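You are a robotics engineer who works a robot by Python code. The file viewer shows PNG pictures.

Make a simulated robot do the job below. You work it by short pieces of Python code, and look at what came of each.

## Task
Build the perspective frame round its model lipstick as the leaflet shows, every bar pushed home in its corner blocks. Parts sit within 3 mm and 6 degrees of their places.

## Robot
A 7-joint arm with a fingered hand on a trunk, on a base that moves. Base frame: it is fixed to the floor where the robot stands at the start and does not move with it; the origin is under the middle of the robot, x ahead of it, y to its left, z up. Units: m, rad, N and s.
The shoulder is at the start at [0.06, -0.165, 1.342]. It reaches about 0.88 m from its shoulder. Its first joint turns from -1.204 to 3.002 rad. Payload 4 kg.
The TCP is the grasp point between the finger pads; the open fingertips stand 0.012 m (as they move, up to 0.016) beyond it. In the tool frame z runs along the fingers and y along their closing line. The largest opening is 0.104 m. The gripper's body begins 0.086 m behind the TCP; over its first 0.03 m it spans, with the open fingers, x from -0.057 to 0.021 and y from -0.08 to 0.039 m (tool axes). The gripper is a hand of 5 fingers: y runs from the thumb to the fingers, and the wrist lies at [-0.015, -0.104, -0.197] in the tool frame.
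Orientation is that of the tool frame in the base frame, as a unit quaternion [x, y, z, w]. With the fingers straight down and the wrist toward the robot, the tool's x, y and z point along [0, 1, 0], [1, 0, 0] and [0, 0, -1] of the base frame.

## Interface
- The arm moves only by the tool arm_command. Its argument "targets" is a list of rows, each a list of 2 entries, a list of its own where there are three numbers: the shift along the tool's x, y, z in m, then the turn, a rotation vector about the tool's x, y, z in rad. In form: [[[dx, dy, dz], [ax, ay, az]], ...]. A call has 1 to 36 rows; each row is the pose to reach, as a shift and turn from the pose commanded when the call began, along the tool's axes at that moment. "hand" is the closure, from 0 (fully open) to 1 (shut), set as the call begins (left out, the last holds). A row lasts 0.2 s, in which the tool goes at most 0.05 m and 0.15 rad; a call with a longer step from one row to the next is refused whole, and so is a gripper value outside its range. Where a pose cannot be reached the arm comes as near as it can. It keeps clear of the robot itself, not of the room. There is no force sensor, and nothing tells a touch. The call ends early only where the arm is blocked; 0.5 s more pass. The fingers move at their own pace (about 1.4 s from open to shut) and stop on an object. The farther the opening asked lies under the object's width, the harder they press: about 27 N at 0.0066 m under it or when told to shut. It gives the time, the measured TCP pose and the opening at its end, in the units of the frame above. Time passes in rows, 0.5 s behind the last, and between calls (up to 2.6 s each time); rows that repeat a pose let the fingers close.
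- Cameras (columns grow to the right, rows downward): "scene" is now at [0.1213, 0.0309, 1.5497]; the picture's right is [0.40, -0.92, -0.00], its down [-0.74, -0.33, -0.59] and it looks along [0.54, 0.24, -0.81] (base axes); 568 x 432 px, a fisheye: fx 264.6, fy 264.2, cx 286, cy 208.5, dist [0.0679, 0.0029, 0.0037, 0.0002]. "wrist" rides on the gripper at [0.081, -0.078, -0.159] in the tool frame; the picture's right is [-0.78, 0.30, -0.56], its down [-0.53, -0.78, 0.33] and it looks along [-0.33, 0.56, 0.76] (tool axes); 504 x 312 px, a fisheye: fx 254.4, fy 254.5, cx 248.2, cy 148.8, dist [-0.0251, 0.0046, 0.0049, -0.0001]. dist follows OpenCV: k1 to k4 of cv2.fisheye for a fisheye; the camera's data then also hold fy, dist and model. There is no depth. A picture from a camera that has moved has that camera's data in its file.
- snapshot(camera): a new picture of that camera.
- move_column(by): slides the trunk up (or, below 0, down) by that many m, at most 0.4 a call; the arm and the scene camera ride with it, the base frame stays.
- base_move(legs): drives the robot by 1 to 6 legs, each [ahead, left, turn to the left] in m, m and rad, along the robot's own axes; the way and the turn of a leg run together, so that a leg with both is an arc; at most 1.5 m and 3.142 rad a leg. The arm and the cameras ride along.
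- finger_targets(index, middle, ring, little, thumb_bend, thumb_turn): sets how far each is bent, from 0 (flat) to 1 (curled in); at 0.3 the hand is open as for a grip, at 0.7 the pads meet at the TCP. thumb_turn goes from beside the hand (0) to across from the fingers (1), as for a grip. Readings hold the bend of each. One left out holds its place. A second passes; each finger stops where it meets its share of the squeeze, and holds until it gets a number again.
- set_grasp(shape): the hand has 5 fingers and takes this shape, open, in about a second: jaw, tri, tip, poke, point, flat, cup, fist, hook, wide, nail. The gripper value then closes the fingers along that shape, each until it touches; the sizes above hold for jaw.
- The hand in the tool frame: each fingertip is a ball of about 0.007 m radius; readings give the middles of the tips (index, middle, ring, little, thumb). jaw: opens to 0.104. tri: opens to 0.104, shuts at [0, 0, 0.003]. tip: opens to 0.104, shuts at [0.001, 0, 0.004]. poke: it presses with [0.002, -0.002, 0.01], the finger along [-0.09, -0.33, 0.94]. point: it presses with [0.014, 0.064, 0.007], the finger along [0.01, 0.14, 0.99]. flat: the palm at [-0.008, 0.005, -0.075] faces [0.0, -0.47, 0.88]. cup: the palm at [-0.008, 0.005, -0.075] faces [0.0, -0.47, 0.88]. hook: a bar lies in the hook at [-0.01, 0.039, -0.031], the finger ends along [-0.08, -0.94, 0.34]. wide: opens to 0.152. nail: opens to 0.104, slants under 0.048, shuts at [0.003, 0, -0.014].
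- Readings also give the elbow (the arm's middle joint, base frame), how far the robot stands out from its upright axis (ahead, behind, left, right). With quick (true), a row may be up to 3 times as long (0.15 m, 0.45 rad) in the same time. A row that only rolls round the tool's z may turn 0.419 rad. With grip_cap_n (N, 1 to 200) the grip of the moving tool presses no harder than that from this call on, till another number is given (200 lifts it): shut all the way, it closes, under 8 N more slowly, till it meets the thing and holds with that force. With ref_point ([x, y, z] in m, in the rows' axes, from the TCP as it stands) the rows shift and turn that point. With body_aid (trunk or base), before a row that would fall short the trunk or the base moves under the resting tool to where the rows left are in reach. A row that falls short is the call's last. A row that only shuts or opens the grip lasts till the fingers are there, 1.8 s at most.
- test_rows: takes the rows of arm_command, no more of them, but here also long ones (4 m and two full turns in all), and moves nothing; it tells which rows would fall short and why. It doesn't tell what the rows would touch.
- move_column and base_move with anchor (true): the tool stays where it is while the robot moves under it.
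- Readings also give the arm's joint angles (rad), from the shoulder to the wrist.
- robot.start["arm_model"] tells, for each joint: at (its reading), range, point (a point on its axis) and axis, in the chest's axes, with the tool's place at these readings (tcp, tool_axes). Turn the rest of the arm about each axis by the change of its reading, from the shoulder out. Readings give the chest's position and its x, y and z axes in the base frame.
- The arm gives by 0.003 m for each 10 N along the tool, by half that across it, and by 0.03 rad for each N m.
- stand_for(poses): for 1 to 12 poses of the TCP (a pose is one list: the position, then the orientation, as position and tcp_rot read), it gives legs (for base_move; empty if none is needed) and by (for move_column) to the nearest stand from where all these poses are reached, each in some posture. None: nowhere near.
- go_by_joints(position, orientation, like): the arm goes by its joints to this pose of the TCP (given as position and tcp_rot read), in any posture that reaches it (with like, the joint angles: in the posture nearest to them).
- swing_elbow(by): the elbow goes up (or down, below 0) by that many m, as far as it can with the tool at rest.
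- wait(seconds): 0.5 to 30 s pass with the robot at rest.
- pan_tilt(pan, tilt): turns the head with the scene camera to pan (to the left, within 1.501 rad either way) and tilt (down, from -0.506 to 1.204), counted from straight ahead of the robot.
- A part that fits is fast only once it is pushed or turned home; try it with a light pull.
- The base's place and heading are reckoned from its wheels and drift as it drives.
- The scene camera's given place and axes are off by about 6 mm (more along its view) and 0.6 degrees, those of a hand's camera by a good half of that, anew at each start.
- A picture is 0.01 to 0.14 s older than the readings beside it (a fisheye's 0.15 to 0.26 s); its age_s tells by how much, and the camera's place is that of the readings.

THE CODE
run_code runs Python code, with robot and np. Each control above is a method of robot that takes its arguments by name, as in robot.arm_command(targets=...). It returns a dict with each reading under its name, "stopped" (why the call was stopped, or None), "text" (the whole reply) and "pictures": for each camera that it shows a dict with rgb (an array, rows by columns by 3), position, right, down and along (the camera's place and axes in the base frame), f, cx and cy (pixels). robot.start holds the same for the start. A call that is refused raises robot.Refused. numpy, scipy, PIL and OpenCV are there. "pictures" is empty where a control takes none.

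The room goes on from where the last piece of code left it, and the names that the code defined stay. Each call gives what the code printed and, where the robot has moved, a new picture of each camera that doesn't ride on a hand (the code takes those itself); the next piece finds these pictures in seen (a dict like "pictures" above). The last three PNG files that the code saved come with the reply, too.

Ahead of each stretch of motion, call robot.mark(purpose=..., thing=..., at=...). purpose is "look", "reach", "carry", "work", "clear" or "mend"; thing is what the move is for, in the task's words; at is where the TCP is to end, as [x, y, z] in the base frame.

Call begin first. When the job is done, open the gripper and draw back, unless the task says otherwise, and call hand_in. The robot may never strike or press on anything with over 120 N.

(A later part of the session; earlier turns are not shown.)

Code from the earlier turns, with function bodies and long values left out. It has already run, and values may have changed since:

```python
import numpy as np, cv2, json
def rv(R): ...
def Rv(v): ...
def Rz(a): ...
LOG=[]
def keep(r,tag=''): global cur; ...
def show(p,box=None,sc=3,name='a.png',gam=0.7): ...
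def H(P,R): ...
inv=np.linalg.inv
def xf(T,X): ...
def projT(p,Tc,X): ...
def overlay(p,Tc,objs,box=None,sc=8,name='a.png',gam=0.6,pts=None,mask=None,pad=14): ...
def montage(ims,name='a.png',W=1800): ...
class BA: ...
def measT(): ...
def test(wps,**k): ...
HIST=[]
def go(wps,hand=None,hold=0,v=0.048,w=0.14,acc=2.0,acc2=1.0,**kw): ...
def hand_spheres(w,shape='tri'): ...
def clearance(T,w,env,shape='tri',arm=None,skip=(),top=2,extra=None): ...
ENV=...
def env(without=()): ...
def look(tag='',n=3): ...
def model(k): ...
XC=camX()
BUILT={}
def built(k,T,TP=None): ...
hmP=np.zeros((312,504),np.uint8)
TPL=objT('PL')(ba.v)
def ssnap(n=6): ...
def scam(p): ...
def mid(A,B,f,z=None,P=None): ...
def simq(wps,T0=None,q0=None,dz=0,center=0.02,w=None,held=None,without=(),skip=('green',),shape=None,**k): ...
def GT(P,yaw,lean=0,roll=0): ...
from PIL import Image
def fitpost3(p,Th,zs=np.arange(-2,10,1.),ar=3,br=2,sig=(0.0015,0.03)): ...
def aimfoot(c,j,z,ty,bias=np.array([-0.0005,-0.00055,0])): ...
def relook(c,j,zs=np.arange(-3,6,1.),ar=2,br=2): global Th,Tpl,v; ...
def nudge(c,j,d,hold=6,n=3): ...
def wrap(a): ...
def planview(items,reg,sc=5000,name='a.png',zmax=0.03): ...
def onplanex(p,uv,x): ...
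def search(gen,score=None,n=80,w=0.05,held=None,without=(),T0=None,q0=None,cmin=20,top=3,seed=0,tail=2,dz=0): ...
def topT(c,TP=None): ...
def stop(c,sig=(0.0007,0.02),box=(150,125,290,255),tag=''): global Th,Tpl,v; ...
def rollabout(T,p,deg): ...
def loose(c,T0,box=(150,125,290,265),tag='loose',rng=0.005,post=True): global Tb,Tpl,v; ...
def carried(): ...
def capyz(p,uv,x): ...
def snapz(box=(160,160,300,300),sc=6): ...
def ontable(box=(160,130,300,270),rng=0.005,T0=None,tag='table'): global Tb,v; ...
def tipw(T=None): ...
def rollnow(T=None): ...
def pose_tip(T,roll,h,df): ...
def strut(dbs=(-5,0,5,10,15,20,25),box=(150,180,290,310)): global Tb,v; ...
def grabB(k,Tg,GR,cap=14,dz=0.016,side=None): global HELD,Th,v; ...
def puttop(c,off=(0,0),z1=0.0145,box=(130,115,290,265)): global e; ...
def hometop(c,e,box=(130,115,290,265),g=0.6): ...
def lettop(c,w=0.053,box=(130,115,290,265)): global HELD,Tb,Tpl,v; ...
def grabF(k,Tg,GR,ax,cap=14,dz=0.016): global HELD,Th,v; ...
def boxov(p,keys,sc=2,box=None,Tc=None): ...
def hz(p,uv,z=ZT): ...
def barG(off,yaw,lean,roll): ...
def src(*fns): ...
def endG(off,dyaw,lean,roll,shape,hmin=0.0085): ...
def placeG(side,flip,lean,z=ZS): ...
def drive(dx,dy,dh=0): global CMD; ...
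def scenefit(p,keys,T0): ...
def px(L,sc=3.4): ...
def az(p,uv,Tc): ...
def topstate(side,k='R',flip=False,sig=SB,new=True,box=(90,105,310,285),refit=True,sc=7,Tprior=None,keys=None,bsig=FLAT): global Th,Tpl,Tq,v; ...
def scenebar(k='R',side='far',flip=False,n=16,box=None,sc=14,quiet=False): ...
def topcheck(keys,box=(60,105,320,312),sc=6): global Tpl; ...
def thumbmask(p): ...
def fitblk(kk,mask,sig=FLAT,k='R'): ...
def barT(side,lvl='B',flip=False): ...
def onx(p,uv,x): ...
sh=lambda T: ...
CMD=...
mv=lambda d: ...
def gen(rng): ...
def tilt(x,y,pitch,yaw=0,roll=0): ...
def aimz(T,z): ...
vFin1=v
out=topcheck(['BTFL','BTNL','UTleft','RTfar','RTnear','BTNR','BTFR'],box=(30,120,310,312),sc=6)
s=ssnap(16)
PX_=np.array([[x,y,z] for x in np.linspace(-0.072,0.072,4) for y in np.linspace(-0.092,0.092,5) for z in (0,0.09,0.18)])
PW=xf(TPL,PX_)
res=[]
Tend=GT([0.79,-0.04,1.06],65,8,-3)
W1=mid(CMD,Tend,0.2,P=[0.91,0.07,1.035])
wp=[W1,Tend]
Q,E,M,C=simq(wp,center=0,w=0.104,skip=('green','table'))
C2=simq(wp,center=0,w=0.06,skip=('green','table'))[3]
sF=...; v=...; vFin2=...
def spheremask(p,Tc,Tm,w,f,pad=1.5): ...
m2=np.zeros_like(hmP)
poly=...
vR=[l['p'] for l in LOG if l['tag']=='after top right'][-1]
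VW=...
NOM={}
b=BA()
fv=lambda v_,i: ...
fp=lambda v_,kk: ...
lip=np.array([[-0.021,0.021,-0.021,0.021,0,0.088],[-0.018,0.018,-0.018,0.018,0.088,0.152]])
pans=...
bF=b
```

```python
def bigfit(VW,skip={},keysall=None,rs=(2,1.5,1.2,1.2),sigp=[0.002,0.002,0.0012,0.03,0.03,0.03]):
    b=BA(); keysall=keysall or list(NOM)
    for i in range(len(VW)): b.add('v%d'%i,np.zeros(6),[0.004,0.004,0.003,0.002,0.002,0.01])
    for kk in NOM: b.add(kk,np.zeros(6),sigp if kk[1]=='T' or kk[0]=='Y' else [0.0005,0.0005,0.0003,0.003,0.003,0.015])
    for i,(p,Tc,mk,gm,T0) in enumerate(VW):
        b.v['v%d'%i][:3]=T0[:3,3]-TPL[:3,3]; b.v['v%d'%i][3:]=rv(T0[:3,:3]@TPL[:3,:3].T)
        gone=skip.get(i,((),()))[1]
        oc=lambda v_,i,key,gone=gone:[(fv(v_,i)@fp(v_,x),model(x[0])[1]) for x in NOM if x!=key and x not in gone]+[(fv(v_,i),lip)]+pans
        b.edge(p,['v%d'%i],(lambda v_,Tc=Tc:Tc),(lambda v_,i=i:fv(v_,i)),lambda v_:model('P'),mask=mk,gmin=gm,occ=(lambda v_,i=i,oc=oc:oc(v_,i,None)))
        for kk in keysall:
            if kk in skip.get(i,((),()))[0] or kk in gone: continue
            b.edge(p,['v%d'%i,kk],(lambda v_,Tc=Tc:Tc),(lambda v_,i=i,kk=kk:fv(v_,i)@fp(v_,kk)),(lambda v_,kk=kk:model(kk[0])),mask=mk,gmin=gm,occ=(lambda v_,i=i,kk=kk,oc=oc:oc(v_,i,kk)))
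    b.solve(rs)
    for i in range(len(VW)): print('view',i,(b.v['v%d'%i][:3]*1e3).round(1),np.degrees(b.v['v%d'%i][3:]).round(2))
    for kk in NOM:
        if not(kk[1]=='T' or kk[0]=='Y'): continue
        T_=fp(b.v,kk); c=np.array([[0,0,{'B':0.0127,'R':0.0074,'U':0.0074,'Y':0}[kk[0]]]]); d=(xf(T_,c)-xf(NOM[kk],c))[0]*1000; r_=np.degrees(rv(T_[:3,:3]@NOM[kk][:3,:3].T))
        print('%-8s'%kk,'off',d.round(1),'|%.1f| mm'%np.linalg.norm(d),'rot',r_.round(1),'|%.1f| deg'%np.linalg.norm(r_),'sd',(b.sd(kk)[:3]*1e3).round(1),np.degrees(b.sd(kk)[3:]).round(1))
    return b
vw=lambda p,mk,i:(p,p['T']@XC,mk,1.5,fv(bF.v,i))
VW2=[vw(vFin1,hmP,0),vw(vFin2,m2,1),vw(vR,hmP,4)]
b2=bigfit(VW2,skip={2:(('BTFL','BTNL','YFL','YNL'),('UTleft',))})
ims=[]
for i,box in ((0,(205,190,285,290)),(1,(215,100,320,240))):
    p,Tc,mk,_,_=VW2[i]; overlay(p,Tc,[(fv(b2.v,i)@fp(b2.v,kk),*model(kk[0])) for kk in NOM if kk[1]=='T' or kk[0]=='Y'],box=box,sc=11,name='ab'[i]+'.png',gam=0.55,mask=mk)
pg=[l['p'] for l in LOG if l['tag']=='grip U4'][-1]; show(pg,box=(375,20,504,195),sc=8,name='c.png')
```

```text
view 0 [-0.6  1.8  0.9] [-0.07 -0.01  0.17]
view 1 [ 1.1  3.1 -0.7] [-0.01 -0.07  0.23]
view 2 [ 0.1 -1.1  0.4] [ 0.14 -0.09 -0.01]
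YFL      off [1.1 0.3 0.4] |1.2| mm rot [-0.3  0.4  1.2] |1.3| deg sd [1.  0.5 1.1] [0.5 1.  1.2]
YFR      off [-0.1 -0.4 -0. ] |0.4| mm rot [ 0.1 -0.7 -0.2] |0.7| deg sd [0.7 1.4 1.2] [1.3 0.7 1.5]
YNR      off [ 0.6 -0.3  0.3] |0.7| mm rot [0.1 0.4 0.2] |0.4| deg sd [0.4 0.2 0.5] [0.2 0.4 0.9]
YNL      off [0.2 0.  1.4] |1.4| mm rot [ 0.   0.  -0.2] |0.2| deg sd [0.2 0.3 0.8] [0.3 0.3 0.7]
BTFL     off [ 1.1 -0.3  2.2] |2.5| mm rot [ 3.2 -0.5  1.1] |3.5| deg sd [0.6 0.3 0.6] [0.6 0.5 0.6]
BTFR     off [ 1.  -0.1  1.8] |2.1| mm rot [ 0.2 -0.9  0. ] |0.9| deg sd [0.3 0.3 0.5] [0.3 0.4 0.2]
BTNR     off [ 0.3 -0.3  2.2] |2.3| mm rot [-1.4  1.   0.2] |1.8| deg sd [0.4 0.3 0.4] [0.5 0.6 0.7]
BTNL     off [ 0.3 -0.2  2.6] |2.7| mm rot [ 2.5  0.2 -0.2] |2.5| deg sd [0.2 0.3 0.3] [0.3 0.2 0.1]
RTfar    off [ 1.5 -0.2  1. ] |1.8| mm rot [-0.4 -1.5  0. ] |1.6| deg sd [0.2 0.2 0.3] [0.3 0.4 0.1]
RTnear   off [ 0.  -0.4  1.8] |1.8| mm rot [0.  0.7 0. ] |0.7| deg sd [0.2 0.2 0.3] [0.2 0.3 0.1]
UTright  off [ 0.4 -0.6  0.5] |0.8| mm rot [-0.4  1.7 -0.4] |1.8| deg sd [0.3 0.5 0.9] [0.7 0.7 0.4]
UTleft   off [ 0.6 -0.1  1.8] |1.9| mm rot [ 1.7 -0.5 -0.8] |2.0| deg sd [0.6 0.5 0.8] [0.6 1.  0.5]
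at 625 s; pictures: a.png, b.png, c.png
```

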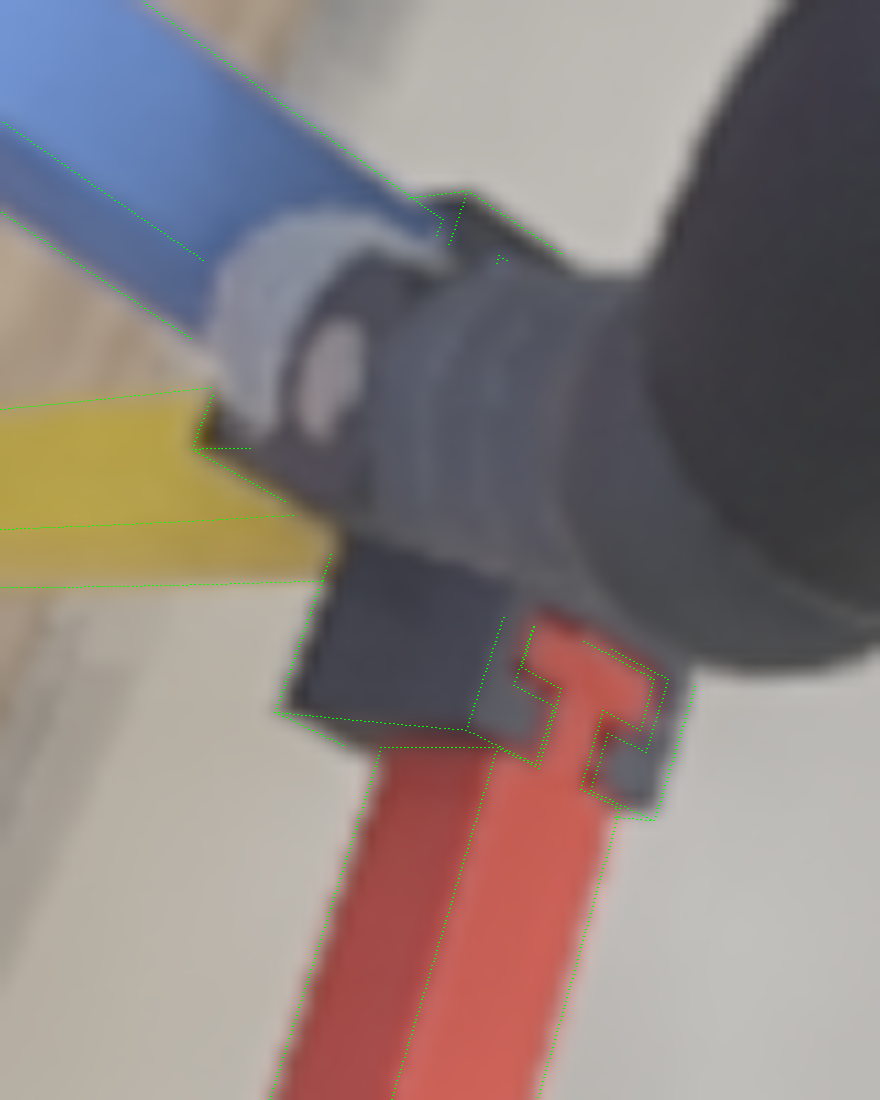

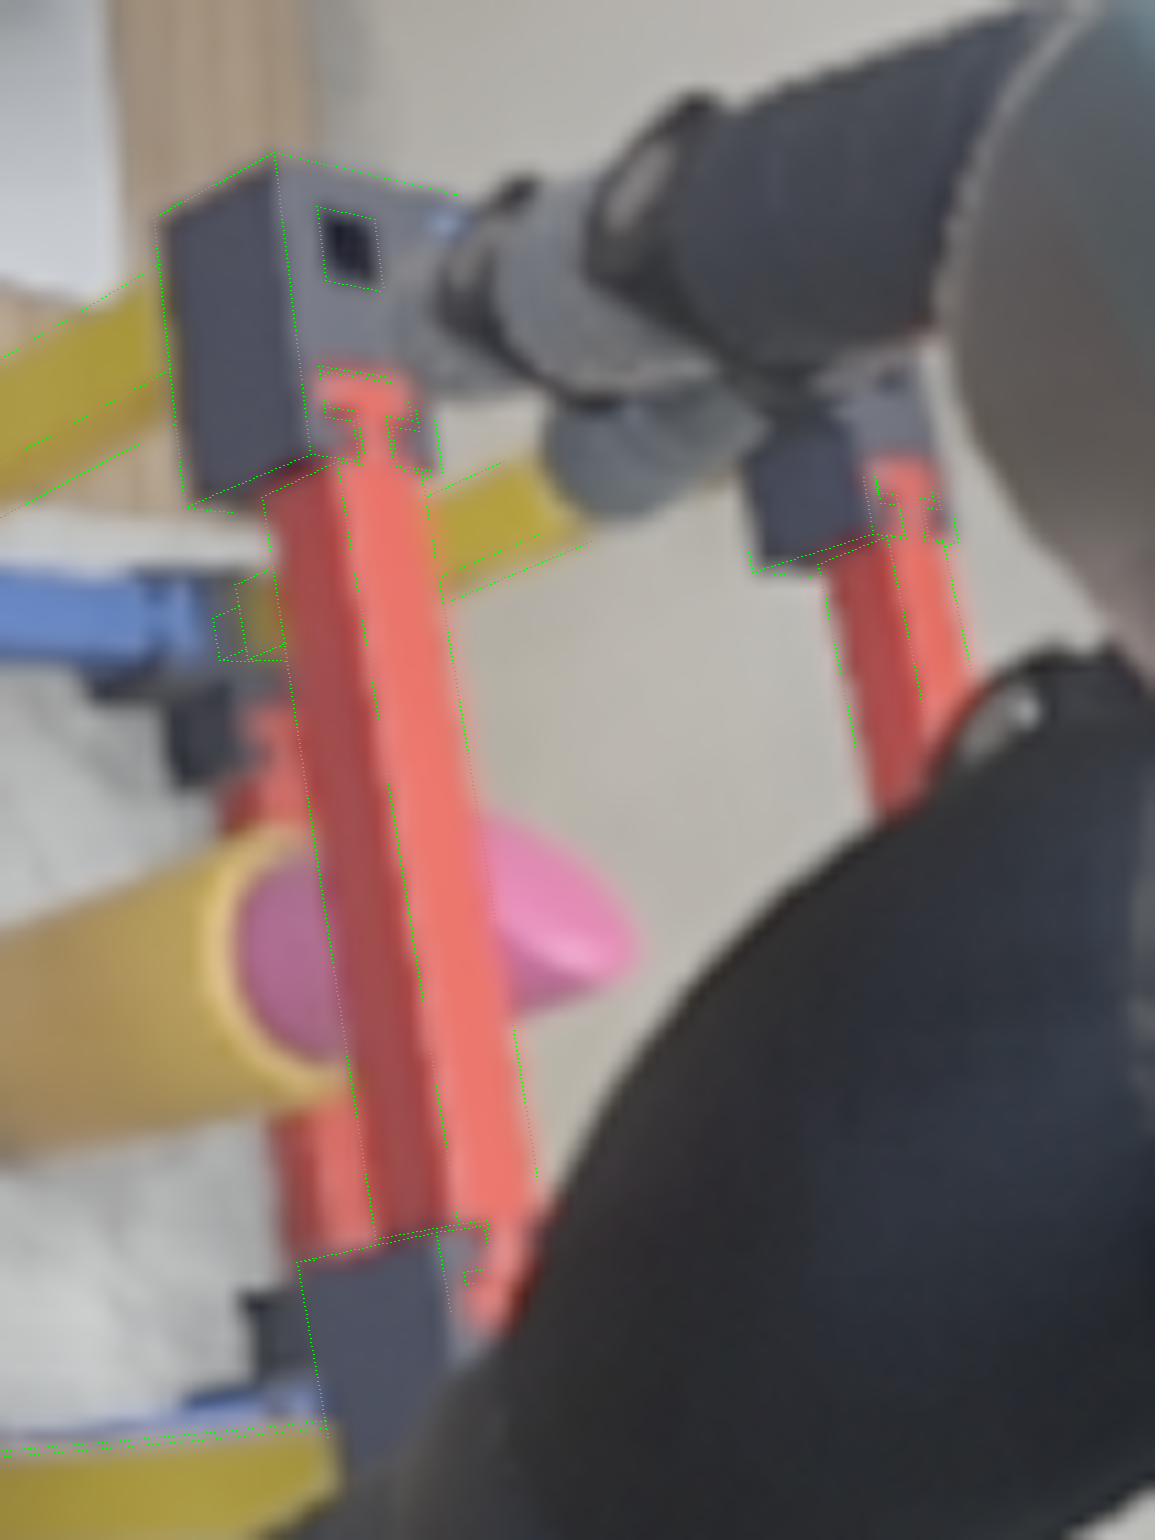

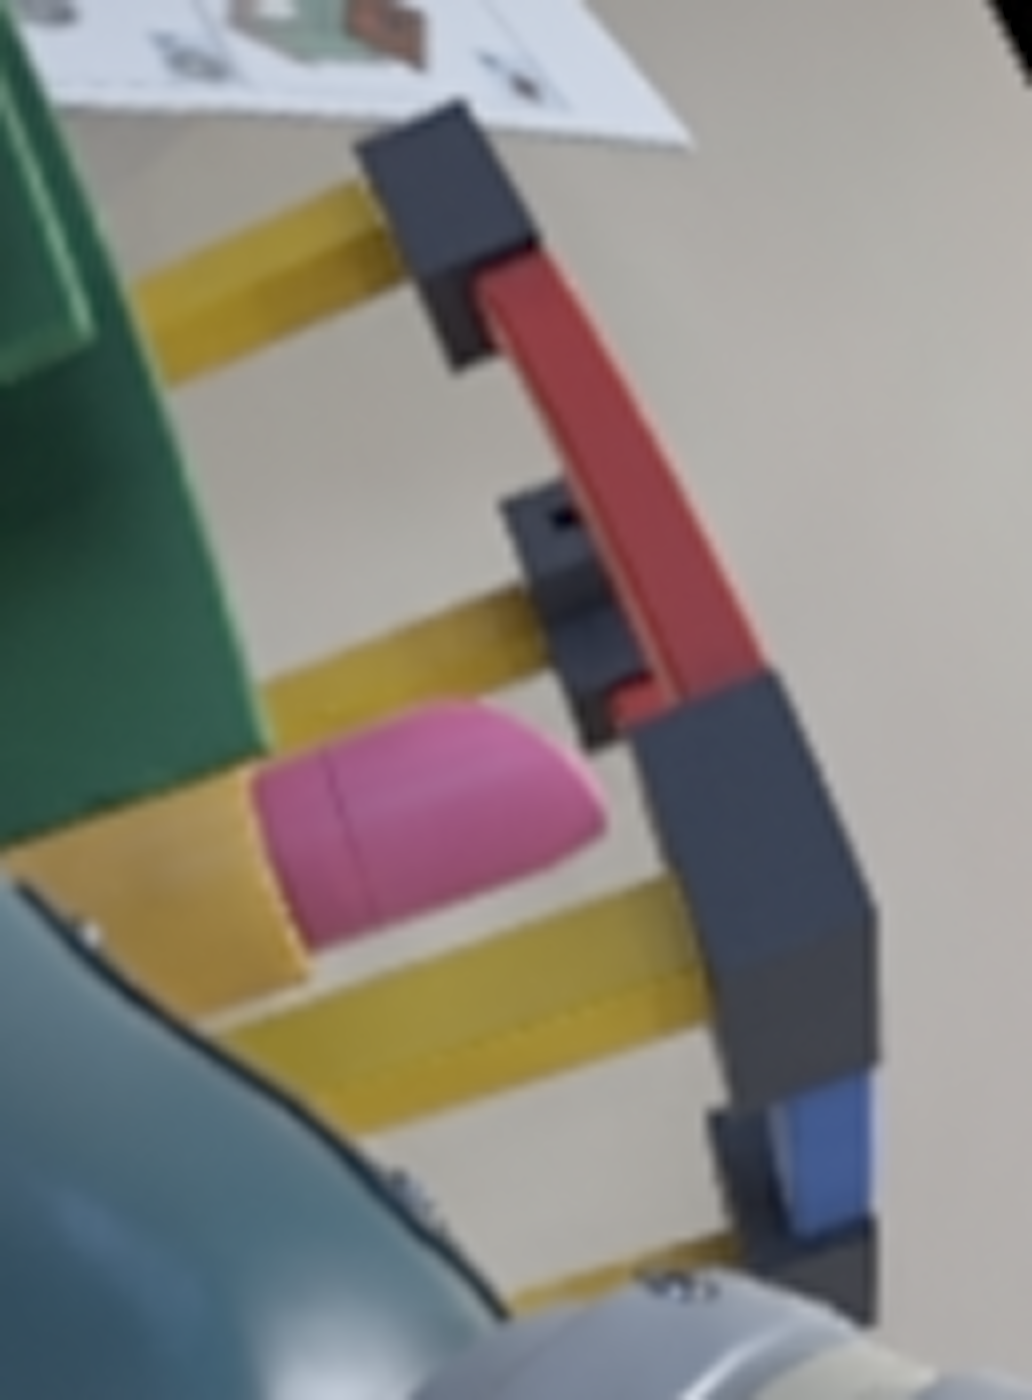

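```python
print([(i,l['tag']) for i,l in enumerate(LOG) if l['cam']=='wrist' and 'T' in l['p'] and i>100])
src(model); E,B=model('Y'); print(B,len(E))
print([m for m in dir(BA) if not m.startswith('_')]); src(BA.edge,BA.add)
```

```text
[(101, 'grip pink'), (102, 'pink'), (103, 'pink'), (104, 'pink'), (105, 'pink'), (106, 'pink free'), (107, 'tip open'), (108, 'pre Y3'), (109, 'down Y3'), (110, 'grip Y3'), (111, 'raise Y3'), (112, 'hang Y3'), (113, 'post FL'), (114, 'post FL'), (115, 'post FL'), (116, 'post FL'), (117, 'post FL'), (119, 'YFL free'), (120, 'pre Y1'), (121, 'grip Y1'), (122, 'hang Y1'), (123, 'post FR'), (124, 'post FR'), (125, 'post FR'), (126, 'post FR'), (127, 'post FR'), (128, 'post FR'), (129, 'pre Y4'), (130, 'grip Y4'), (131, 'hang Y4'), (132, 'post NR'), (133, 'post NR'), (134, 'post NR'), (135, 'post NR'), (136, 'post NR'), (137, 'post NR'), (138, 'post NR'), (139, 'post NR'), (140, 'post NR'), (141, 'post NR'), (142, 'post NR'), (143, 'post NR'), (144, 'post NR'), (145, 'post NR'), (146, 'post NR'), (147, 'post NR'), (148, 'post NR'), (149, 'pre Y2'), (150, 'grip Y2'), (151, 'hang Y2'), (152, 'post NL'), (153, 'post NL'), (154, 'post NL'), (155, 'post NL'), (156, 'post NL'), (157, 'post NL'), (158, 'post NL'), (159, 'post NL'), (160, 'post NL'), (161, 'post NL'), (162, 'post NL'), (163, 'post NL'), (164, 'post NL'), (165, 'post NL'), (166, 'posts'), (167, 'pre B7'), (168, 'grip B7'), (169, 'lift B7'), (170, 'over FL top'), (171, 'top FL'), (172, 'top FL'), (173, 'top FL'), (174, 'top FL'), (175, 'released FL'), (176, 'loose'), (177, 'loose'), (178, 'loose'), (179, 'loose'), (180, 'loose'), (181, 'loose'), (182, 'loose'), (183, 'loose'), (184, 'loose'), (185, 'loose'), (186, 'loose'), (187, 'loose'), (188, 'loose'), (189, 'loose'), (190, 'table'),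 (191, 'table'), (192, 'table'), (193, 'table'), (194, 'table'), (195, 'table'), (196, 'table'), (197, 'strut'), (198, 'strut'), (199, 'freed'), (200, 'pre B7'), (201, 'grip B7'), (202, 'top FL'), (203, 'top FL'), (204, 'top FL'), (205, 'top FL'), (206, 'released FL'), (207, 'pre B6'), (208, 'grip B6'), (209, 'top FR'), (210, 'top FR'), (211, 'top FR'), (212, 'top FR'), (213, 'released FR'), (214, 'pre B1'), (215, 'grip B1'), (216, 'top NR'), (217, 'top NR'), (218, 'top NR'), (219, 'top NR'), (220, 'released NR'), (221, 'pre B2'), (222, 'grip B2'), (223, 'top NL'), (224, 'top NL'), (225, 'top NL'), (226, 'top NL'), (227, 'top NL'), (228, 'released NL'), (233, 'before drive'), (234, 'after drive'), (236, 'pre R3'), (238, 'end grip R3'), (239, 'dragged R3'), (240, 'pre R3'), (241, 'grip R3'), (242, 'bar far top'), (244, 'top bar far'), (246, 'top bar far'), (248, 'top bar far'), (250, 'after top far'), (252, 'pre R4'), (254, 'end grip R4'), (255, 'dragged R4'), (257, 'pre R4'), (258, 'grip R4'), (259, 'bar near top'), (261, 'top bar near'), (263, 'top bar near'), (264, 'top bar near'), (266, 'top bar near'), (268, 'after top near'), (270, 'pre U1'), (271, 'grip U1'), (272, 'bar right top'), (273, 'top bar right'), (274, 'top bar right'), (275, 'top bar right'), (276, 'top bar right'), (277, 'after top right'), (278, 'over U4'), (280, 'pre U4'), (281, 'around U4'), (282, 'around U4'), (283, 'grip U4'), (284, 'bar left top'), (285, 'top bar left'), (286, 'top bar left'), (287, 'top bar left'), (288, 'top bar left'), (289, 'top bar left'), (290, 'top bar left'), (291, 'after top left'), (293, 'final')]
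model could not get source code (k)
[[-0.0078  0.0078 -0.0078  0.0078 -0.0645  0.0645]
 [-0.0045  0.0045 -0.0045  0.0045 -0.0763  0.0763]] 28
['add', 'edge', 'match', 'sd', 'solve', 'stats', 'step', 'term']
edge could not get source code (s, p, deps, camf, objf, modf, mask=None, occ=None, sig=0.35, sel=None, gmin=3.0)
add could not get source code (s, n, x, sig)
at 625 s; pictures: none, as the robot has not moved
```

```python
EY,BY=model('Y')
def ymod(dtop,dbot,ttop,tbot):
    E=EY.copy(); z=EY[...,2]; B=BY.copy()
    E[...,2]+=np.where(z>0.07,ttop,np.where(z>0,dtop,np.where(z>-0.07,dbot,tbot)))
    B[0,5]+=dtop; B[0,4]+=dbot; B[1,5]+=ttop; B[1,4]+=tbot; return E,B
for i,k in ((108,'Y3'),(120,'Y1'),(129,'Y4'),(149,'Y2'),(13,'Y4')):
    p=LOG[i]['p']; T0=(p.get('seen',{}).get(k) if i!=13 else LOG[129]['p']['seen']['Y4'])
    if T0 is None: print(i,'no pose'); continue
    Tc=p['T']@XC; b=BA(); b.add('o',np.zeros(6),[0.003,0.003,0.0005,0.003,0.003,0.02]); b.add('d',np.zeros(2),[0.003,0.003])
    b.edge(p,['o','d'],lambda v_:Tc,lambda v_:H(T0[:3,3]+v_['o'][:3],Rv(v_['o'][3:])@T0[:3,:3]),lambda v_:ymod(v_['d'][0],-v_['d'][0],v_['d'][1],-v_['d'][1]),mask=hmP,gmin=1.5)
    b.solve((2,1.5,1.2,1.2)); print(i,k,'z',(T0[2,3]+b.v['o'][2]).round(4),'body',(2*(64.49+b.v['d'][0]*1e3)).round(1),'total',(2*(76.3+b.v['d'][1]*1e3)).round(1),'sd',(2*b.sd('d')*1e3).round(2),b.stats())
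montage([show(LOG[i]['p'],sc=1.75,name=None) for i in (166,170,167,209,216,223)],name='a.png')
```

```text
108 Y3 z 0.7653 body 129.2 total 152.3 sd [3.48 3.48] [(139, 140, 0.1)]
120 Y1 z 0.7653 body 128.8 total 152.0 sd [0.46 0.6 ] [(337, 340, 0.12)]
129 Y4 z 0.7669 body 128.9 total 152.7 sd [0.5  0.53] [(165, 169, 0.13)]
149 Y2 z 0.7669 body 129.1 total 152.6 sd [0.53 0.64] [(332, 336, 0.12)]
13 Y4 z 0.7668 body 128.9 total 152.5 sd [0.51 0.52] [(210, 210, 0.16)]
at 625 s; pictures: a.png
```

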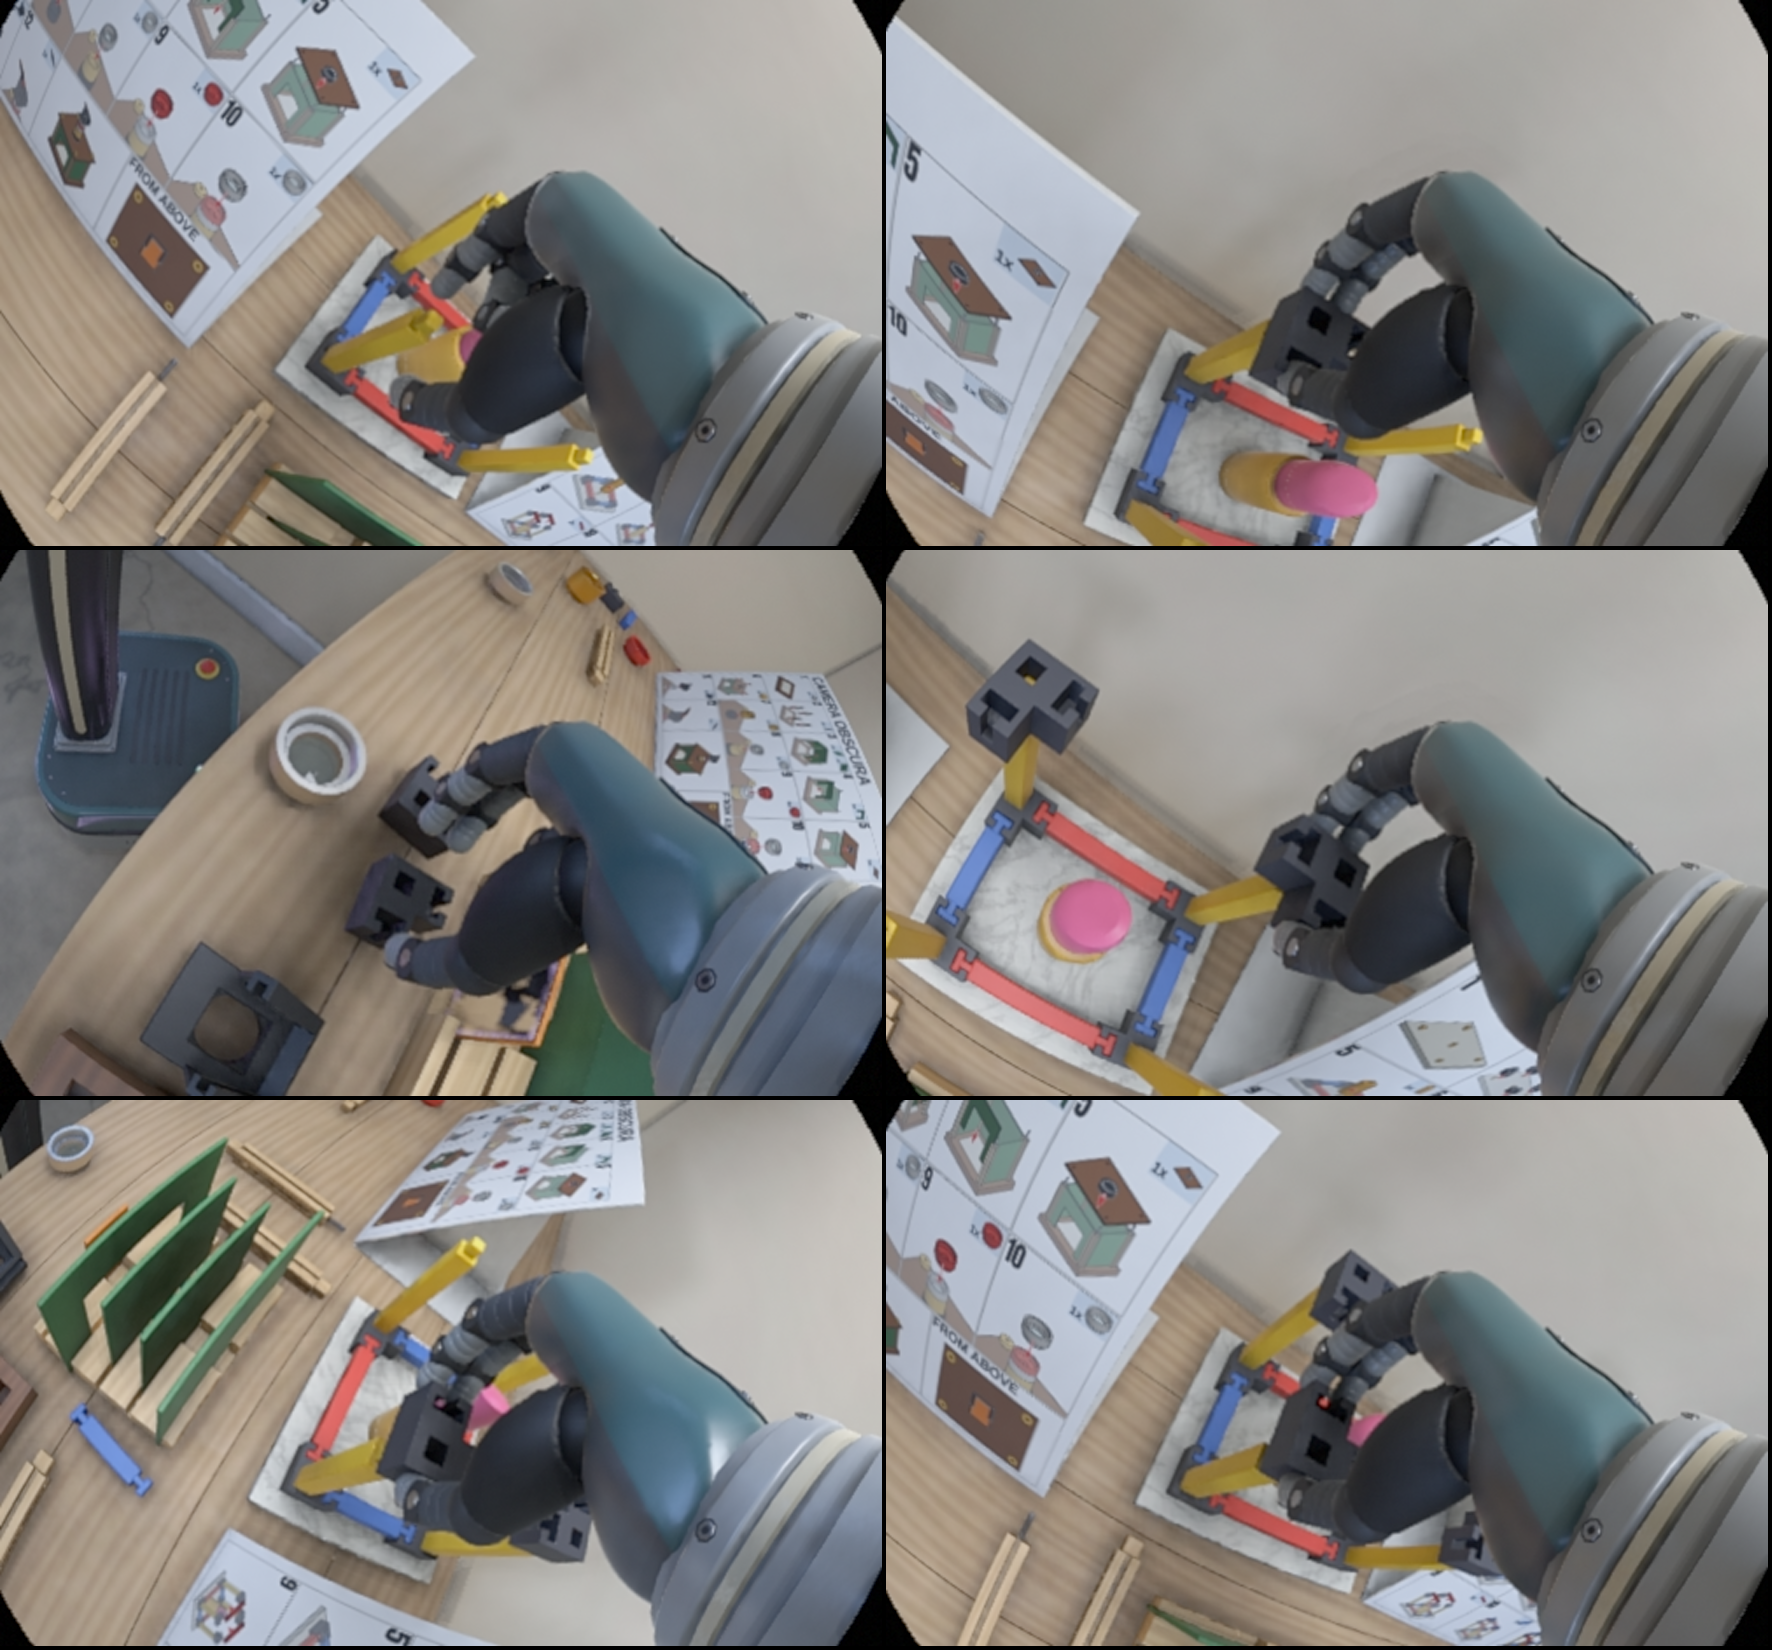

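```python
LOW=['BFL','BFR','BNL','BNR','RBfar','RBnear','UBleft','UBright']
mH=hmP.copy(); cv2.circle(mH,(245,195),42,1,-1)
plan={166:(hmP,['YNL','YNR','YFL']),170:(mH,['YFR','YNL']),202:(mH,['YFR','YNL','YNR']),206:(mH,['YFR','YNL','YNR']),209:(mH,['YNL','YNR']),213:(mH,['YNL','YNR']),216:(mH,['YNL']),220:(mH,['YNL'])}
b=BA()
for kk in ('YFL','YFR','YNL','YNR'): b.add(kk,np.zeros(6),[0.0012,0.0012,1e-5,0.004,0.004,0.03]); b.add('d'+kk,np.zeros(2),[0.003,0.003])
for i,(mk,ks) in plan.items():
    p=LOG[i]['p']; Tc=p['T']@XC; b.add('v%d'%i,np.zeros(6),[0.003,0.003,0.002,0.003,0.003,0.008])
    oc=lambda v_,i,key:[(fv(v_,i)@BUILT[x],model(x[0])[1]) for x in BUILT if x!=key and x in NOM and x[1]!='T']+[(fv(v_,i),lip)]+pans
    b.edge(p,['v%d'%i],(lambda v_,Tc=Tc:Tc),(lambda v_,i=i:fv(v_,i)),lambda v_:model('P'),mask=mk,gmin=1.5,occ=(lambda v_,i=i:oc(v_,i,None)))
    for kk in LOW: b.edge(p,['v%d'%i],(lambda v_,Tc=Tc:Tc),(lambda v_,i=i,kk=kk:fv(v_,i)@BUILT[kk]),(lambda v_,kk=kk:model(kk[0])),mask=mk,gmin=1.5,occ=(lambda v_,i=i,kk=kk:oc(v_,i,kk)))
    for kk in ks: b.edge(p,['v%d'%i,kk,'d'+kk],(lambda v_,Tc=Tc:Tc),(lambda v_,i=i,kk=kk:fv(v_,i)@fp(v_,kk)),(lambda v_,kk=kk:ymod(v_['d'+kk][0],v_['d'+kk][1],v_['d'+kk][0],-0.0)),mask=mk,gmin=1.5,occ=(lambda v_,i=i,kk=kk:oc(v_,i,kk)))
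b.solve((3,2,1.5,1.2,1.2)); bY=b
for i in plan: print(i,(b.v['v%d'%i][:3]*1e3).round(1),np.degrees(b.v['v%d'%i][3:]).round(2))
for kk in ('YFL','YFR','YNL','YNR'):
    z0=BUILT[kk][2,3]*1e3; print(kk,'top shoulder %.1f bottom shoulder %.1f'%(z0+64.49+b.v['d'+kk][0]*1e3,z0-64.49+b.v['d'+kk][1]*1e3),'sd',(b.sd('d'+kk)*1e3).round(2),'xy',(fp(b.v,kk)[:2,3]*1e3).round(1),np.degrees(b.v[kk][3:]).round(2))
print({kk:round(BUILT[kk][2,3]*1e3,2) for kk in LOW})
```

```text
166 [-1.1  0.7 -0.8] [0.05 0.14 0.27]
170 [-1.2 -0.8 -0.1] [ 0.07  0.05 -0.03]
202 [-0.2 -0.3 -0. ] [ 0.17 -0.06  0.37]
206 [-0.1  0.  -1. ] [ 0.25 -0.09  0.16]
209 [-0.5  0.7  0.3] [ 0.   -0.16  0.03]
213 [-0.3  0.5 -1.1] [-0.07 -0.25  0.07]
216 [-0.3  1.3 -2.2] [-0.18 -0.07  0.02]
220 [-1.6  1.  -1. ] [-0.22 -0.13  0.03]
YFL top shoulder 155.8 bottom shoulder 26.7 sd [0.82 1.38] xy [60.9 79.7] [-0.   -0.02 -0.71]
YFR top shoulder 156.1 bottom shoulder 26.9 sd [0.74 1.3 ] xy [ 60.7 -80.1] [-0.09  0.09 -1.62]
YNL top shoulder 155.7 bottom shoulder 26.8 sd [0.21 0.29] xy [-59.5  80.2] [0.13 0.05 0.73]
YNR top shoulder 155.4 bottom shoulder 26.3 sd [0.37 0.59] xy [-59.7 -80.8] [ 0.14  0.03 -0.59]
{'BFL': np.float64(0.1), 'BFR': np.float64(-0.01), 'BNL': np.float64(-0.03), 'BNR': np.float64(-0.0), 'RBfar': np.float64(10.54), 'RBnear': np.float64(10.53), 'UBleft': np.float64(10.52), 'UBright': np.float64(10.49)}
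at 625 s; pictures: none, as the robot has not moved
```

```python
for j,(Tc_,Tm_,q_) in enumerate(HIST):
    d=(Tm_[:3,3]-Tc_[:3,3])*1e3
    if Tm_[0,3]>0.85 and abs(Tm_[1,3])<0.13 and d[2]>2.2: print(j,Tm_[:3,3].round(4),'held up by %.1f mm'%d[2])
ims=[]
for i,kk in ((166,'YNL'),(216,'YNL'),(216,'YNR'),(209,'YFR'),(268,'YNL'),(291,'YFL'),(293,'YNL'),(293,'YNR')):
    p=LOG[i]['p']; u=projT(p,p['T']@XC,xf(TPL@BUILT[kk],np.array([[0,0,-0.064]])))[0].round().astype(int); u=np.clip(u,18,[486,294])
    ims.append(show(p,box=(u[0]-18,u[1]-18,u[0]+18,u[1]+18),sc=12,name=None,gam=0.6))
montage(ims,name='a.png')
```

```text
7 [1.0015 0.1004 0.798 ] held up by 4.5 mm
11 [1.0022 0.1008 0.7956] held up by 5.0 mm
14 [1.0036 0.1021 0.7965] held up by 9.0 mm
17 [1.0038 0.1015 0.7959] held up by 4.4 mm
25 [ 1.0207 -0.0537  0.7956] held up by 5.6 mm
33 [0.8973 0.0921 0.7933] held up by 4.0 mm
41 [ 0.9191 -0.0643  0.797 ] held up by 5.5 mm
48 [1.0204 0.026  0.817 ] held up by 5.6 mm
57 [1.0191 0.0282 0.7999] held up by 11.6 mm
59 [1.0192 0.0265 0.7997] held up by 2.9 mm
68 [0.897  0.0102 0.7999] held up by 9.0 mm
71 [0.8978 0.0097 0.8001] held up by 3.7 mm
96 [0.9594 0.0186 0.8551] held up by 2.6 mm
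114 [1.0124 0.1027 0.9229] held up by 7.4 mm
124 [ 1.0328 -0.0508  0.9252] held up by 5.9 mm
125 [ 1.0326 -0.0522  0.9239] held up by 9.6 mm
172 [1.0035 0.1026 0.9581] held up by 5.5 mm
179 [1.0268 0.1062 0.9581] held up by 7.1 mm
207 [ 1.0199 -0.0469  0.9508] held up by 2.5 mm
224 [0.8973 0.0912 0.9532] held up by 3.2 mm
272 [0.9484 0.1037 0.9581] held up by 2.8 mm
at 625 s; pictures: a.png
```

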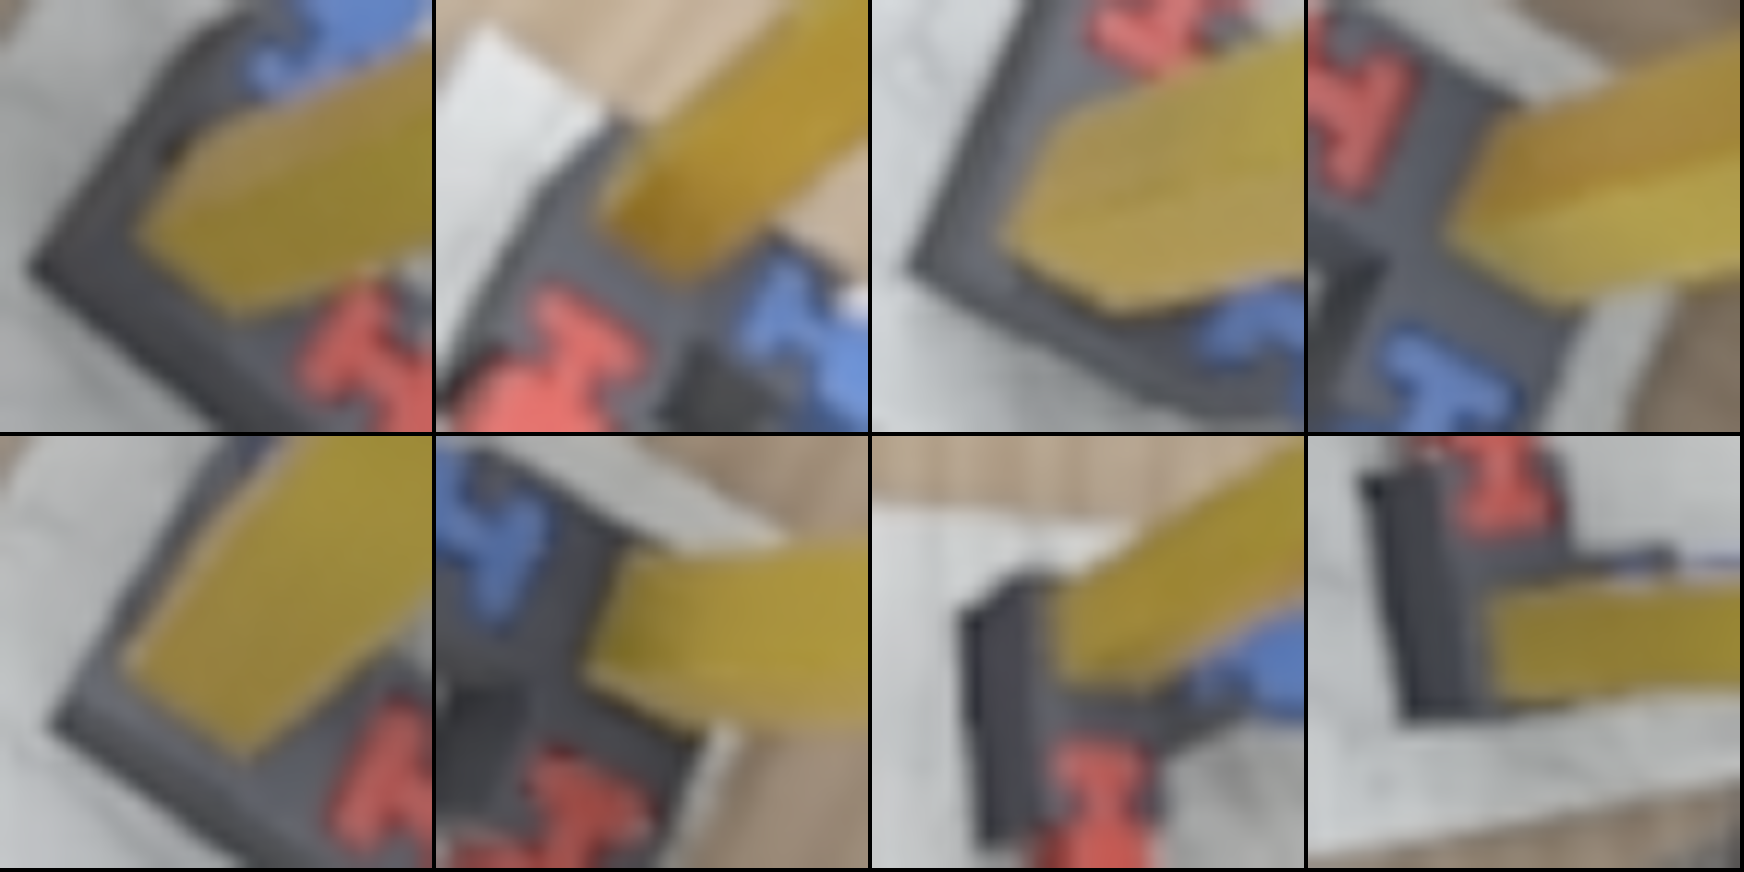

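```python
im=boxov(sF,['CO','PF','pan0','pan3','rack','wp1','wp2','wp3','wp4','mirror','brown'],sc=4,box=(100,120,520,335),Tc=scam(sF))
for k_ in ('lensA','lensB','orange','redcup'):
    u=(projT(sF,scam(sF),ENV[k_][0][None,:3,3])[0]-[100,120]+0.5)*4; cv2.circle(im,(int(u[0]),int(u[1])),5,(255,0,255),-1)
Image.fromarray(im).save('a.png')
montage([show(LOG[13]['p'],box=(170,145,270,200),sc=9,name=None),show(LOG[209]['p'],box=(5,110,200,305),sc=4,name=None)],name='b.png')
Image.fromarray(boxov(vFin2,['pan0','pan1','pan2','pan3','wp2','wp3','wp4'],sc=3)).save('c.png')
print(cur['gripper_width'],cur['position'],clearance(measT(),0.1,env(),'tri',skip=('table',),top=2))
```

```text
0.0983 [0.7902, -0.0393, 1.0609] [(116, 'RTneara', 'tip'), (123, 'BTNLa', 'tip')]
at 625 s; pictures: a.png, b.png, c.png
```

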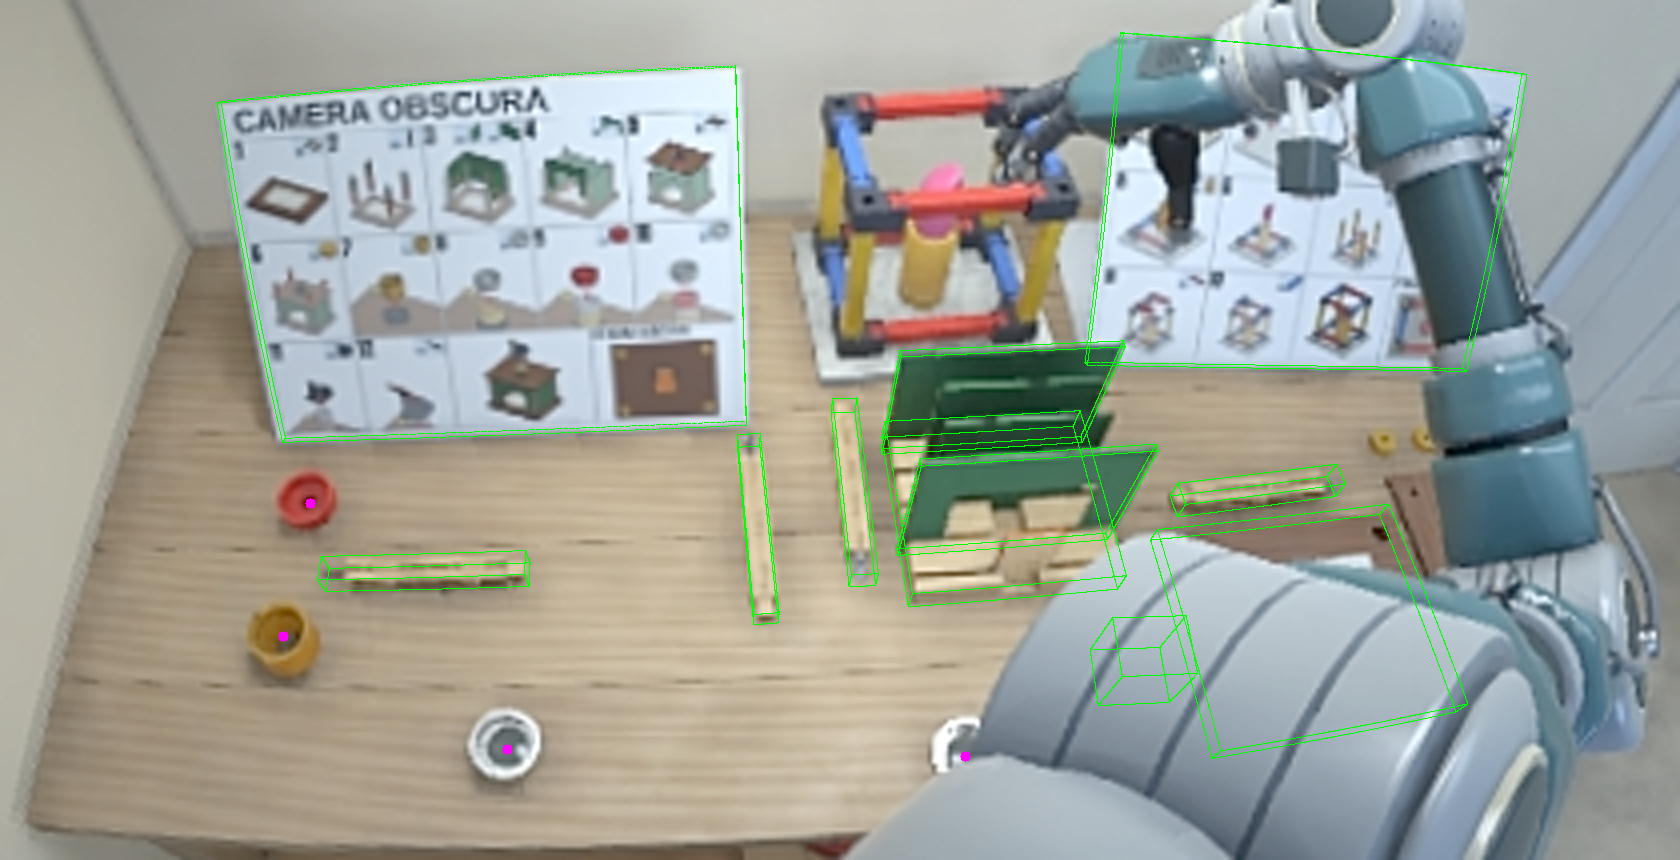

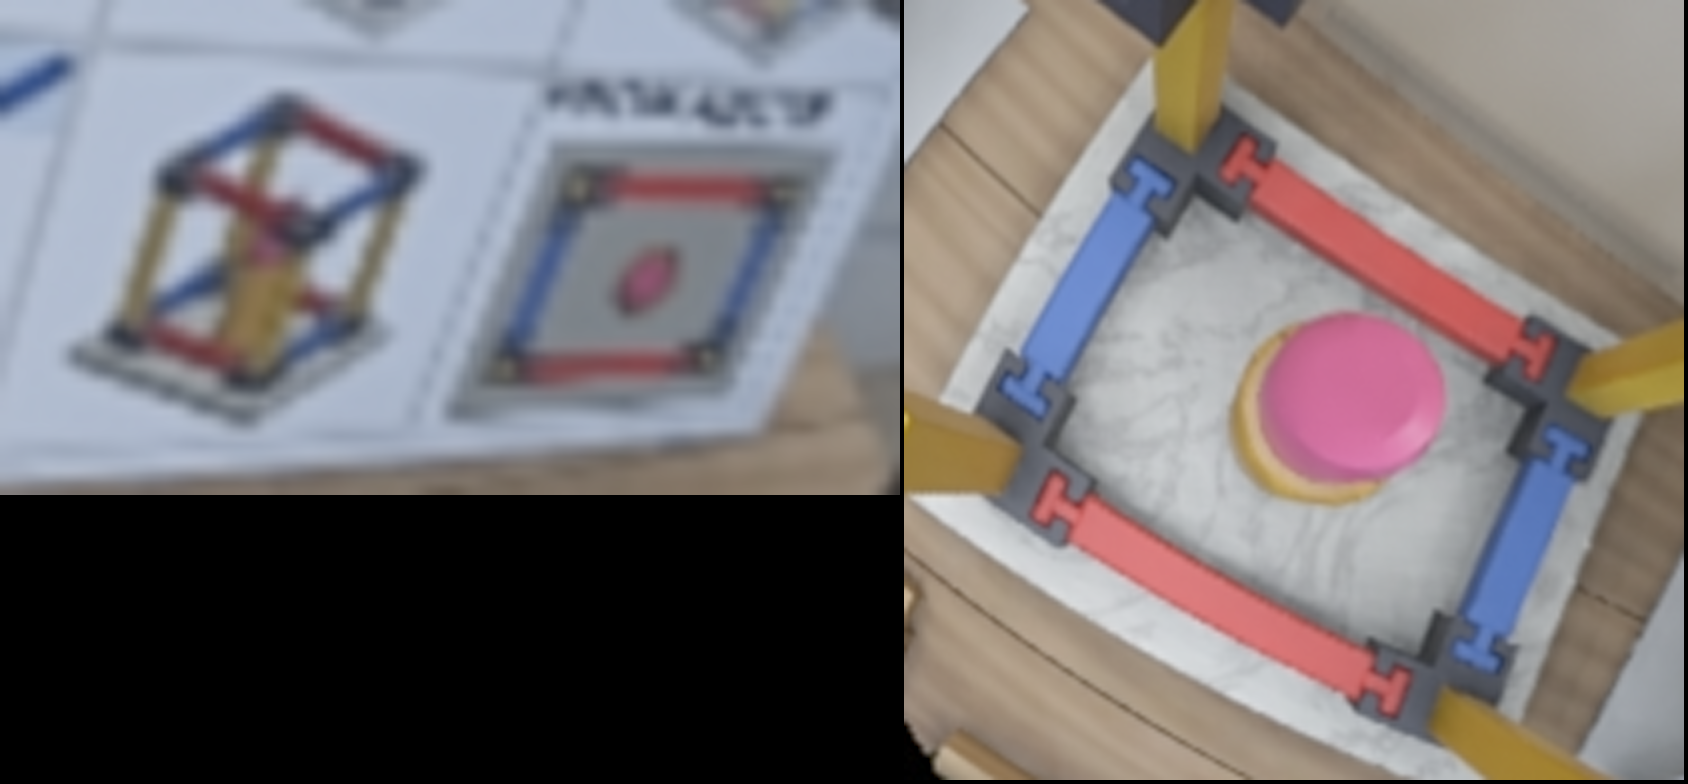

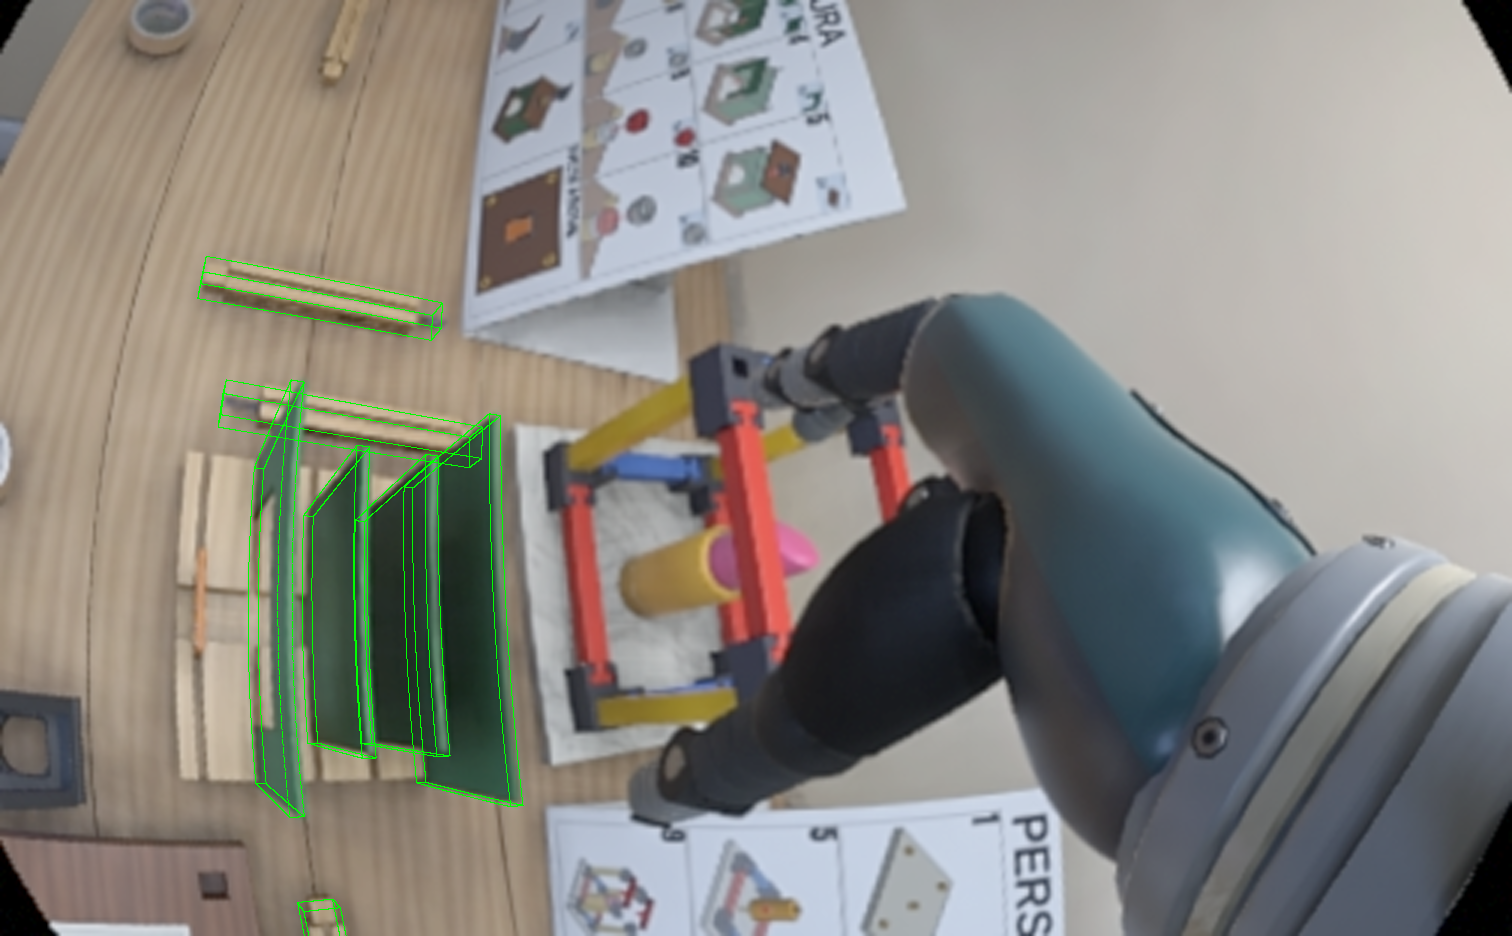

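```python
from PIL import Image
s = robot.snapshot(camera="scene")
w = robot.snapshot(camera="wrist")
a = Image.fromarray(np.asarray(s["pictures"]["scene"]["rgb"]).astype(np.uint8))
b = Image.fromarray(np.asarray(w["pictures"]["wrist"]["rgb"]).astype(np.uint8))
a.resize((a.width*2, a.height*2), Image.LANCZOS).save("final_scene.png")
b.resize((b.width*2, b.height*2), Image.LANCZOS).save("final_wrist.png")
print(s["text"][:1200])
```

```text
taken
at 625 s; pictures: final_scene.png, final_wrist.png
```

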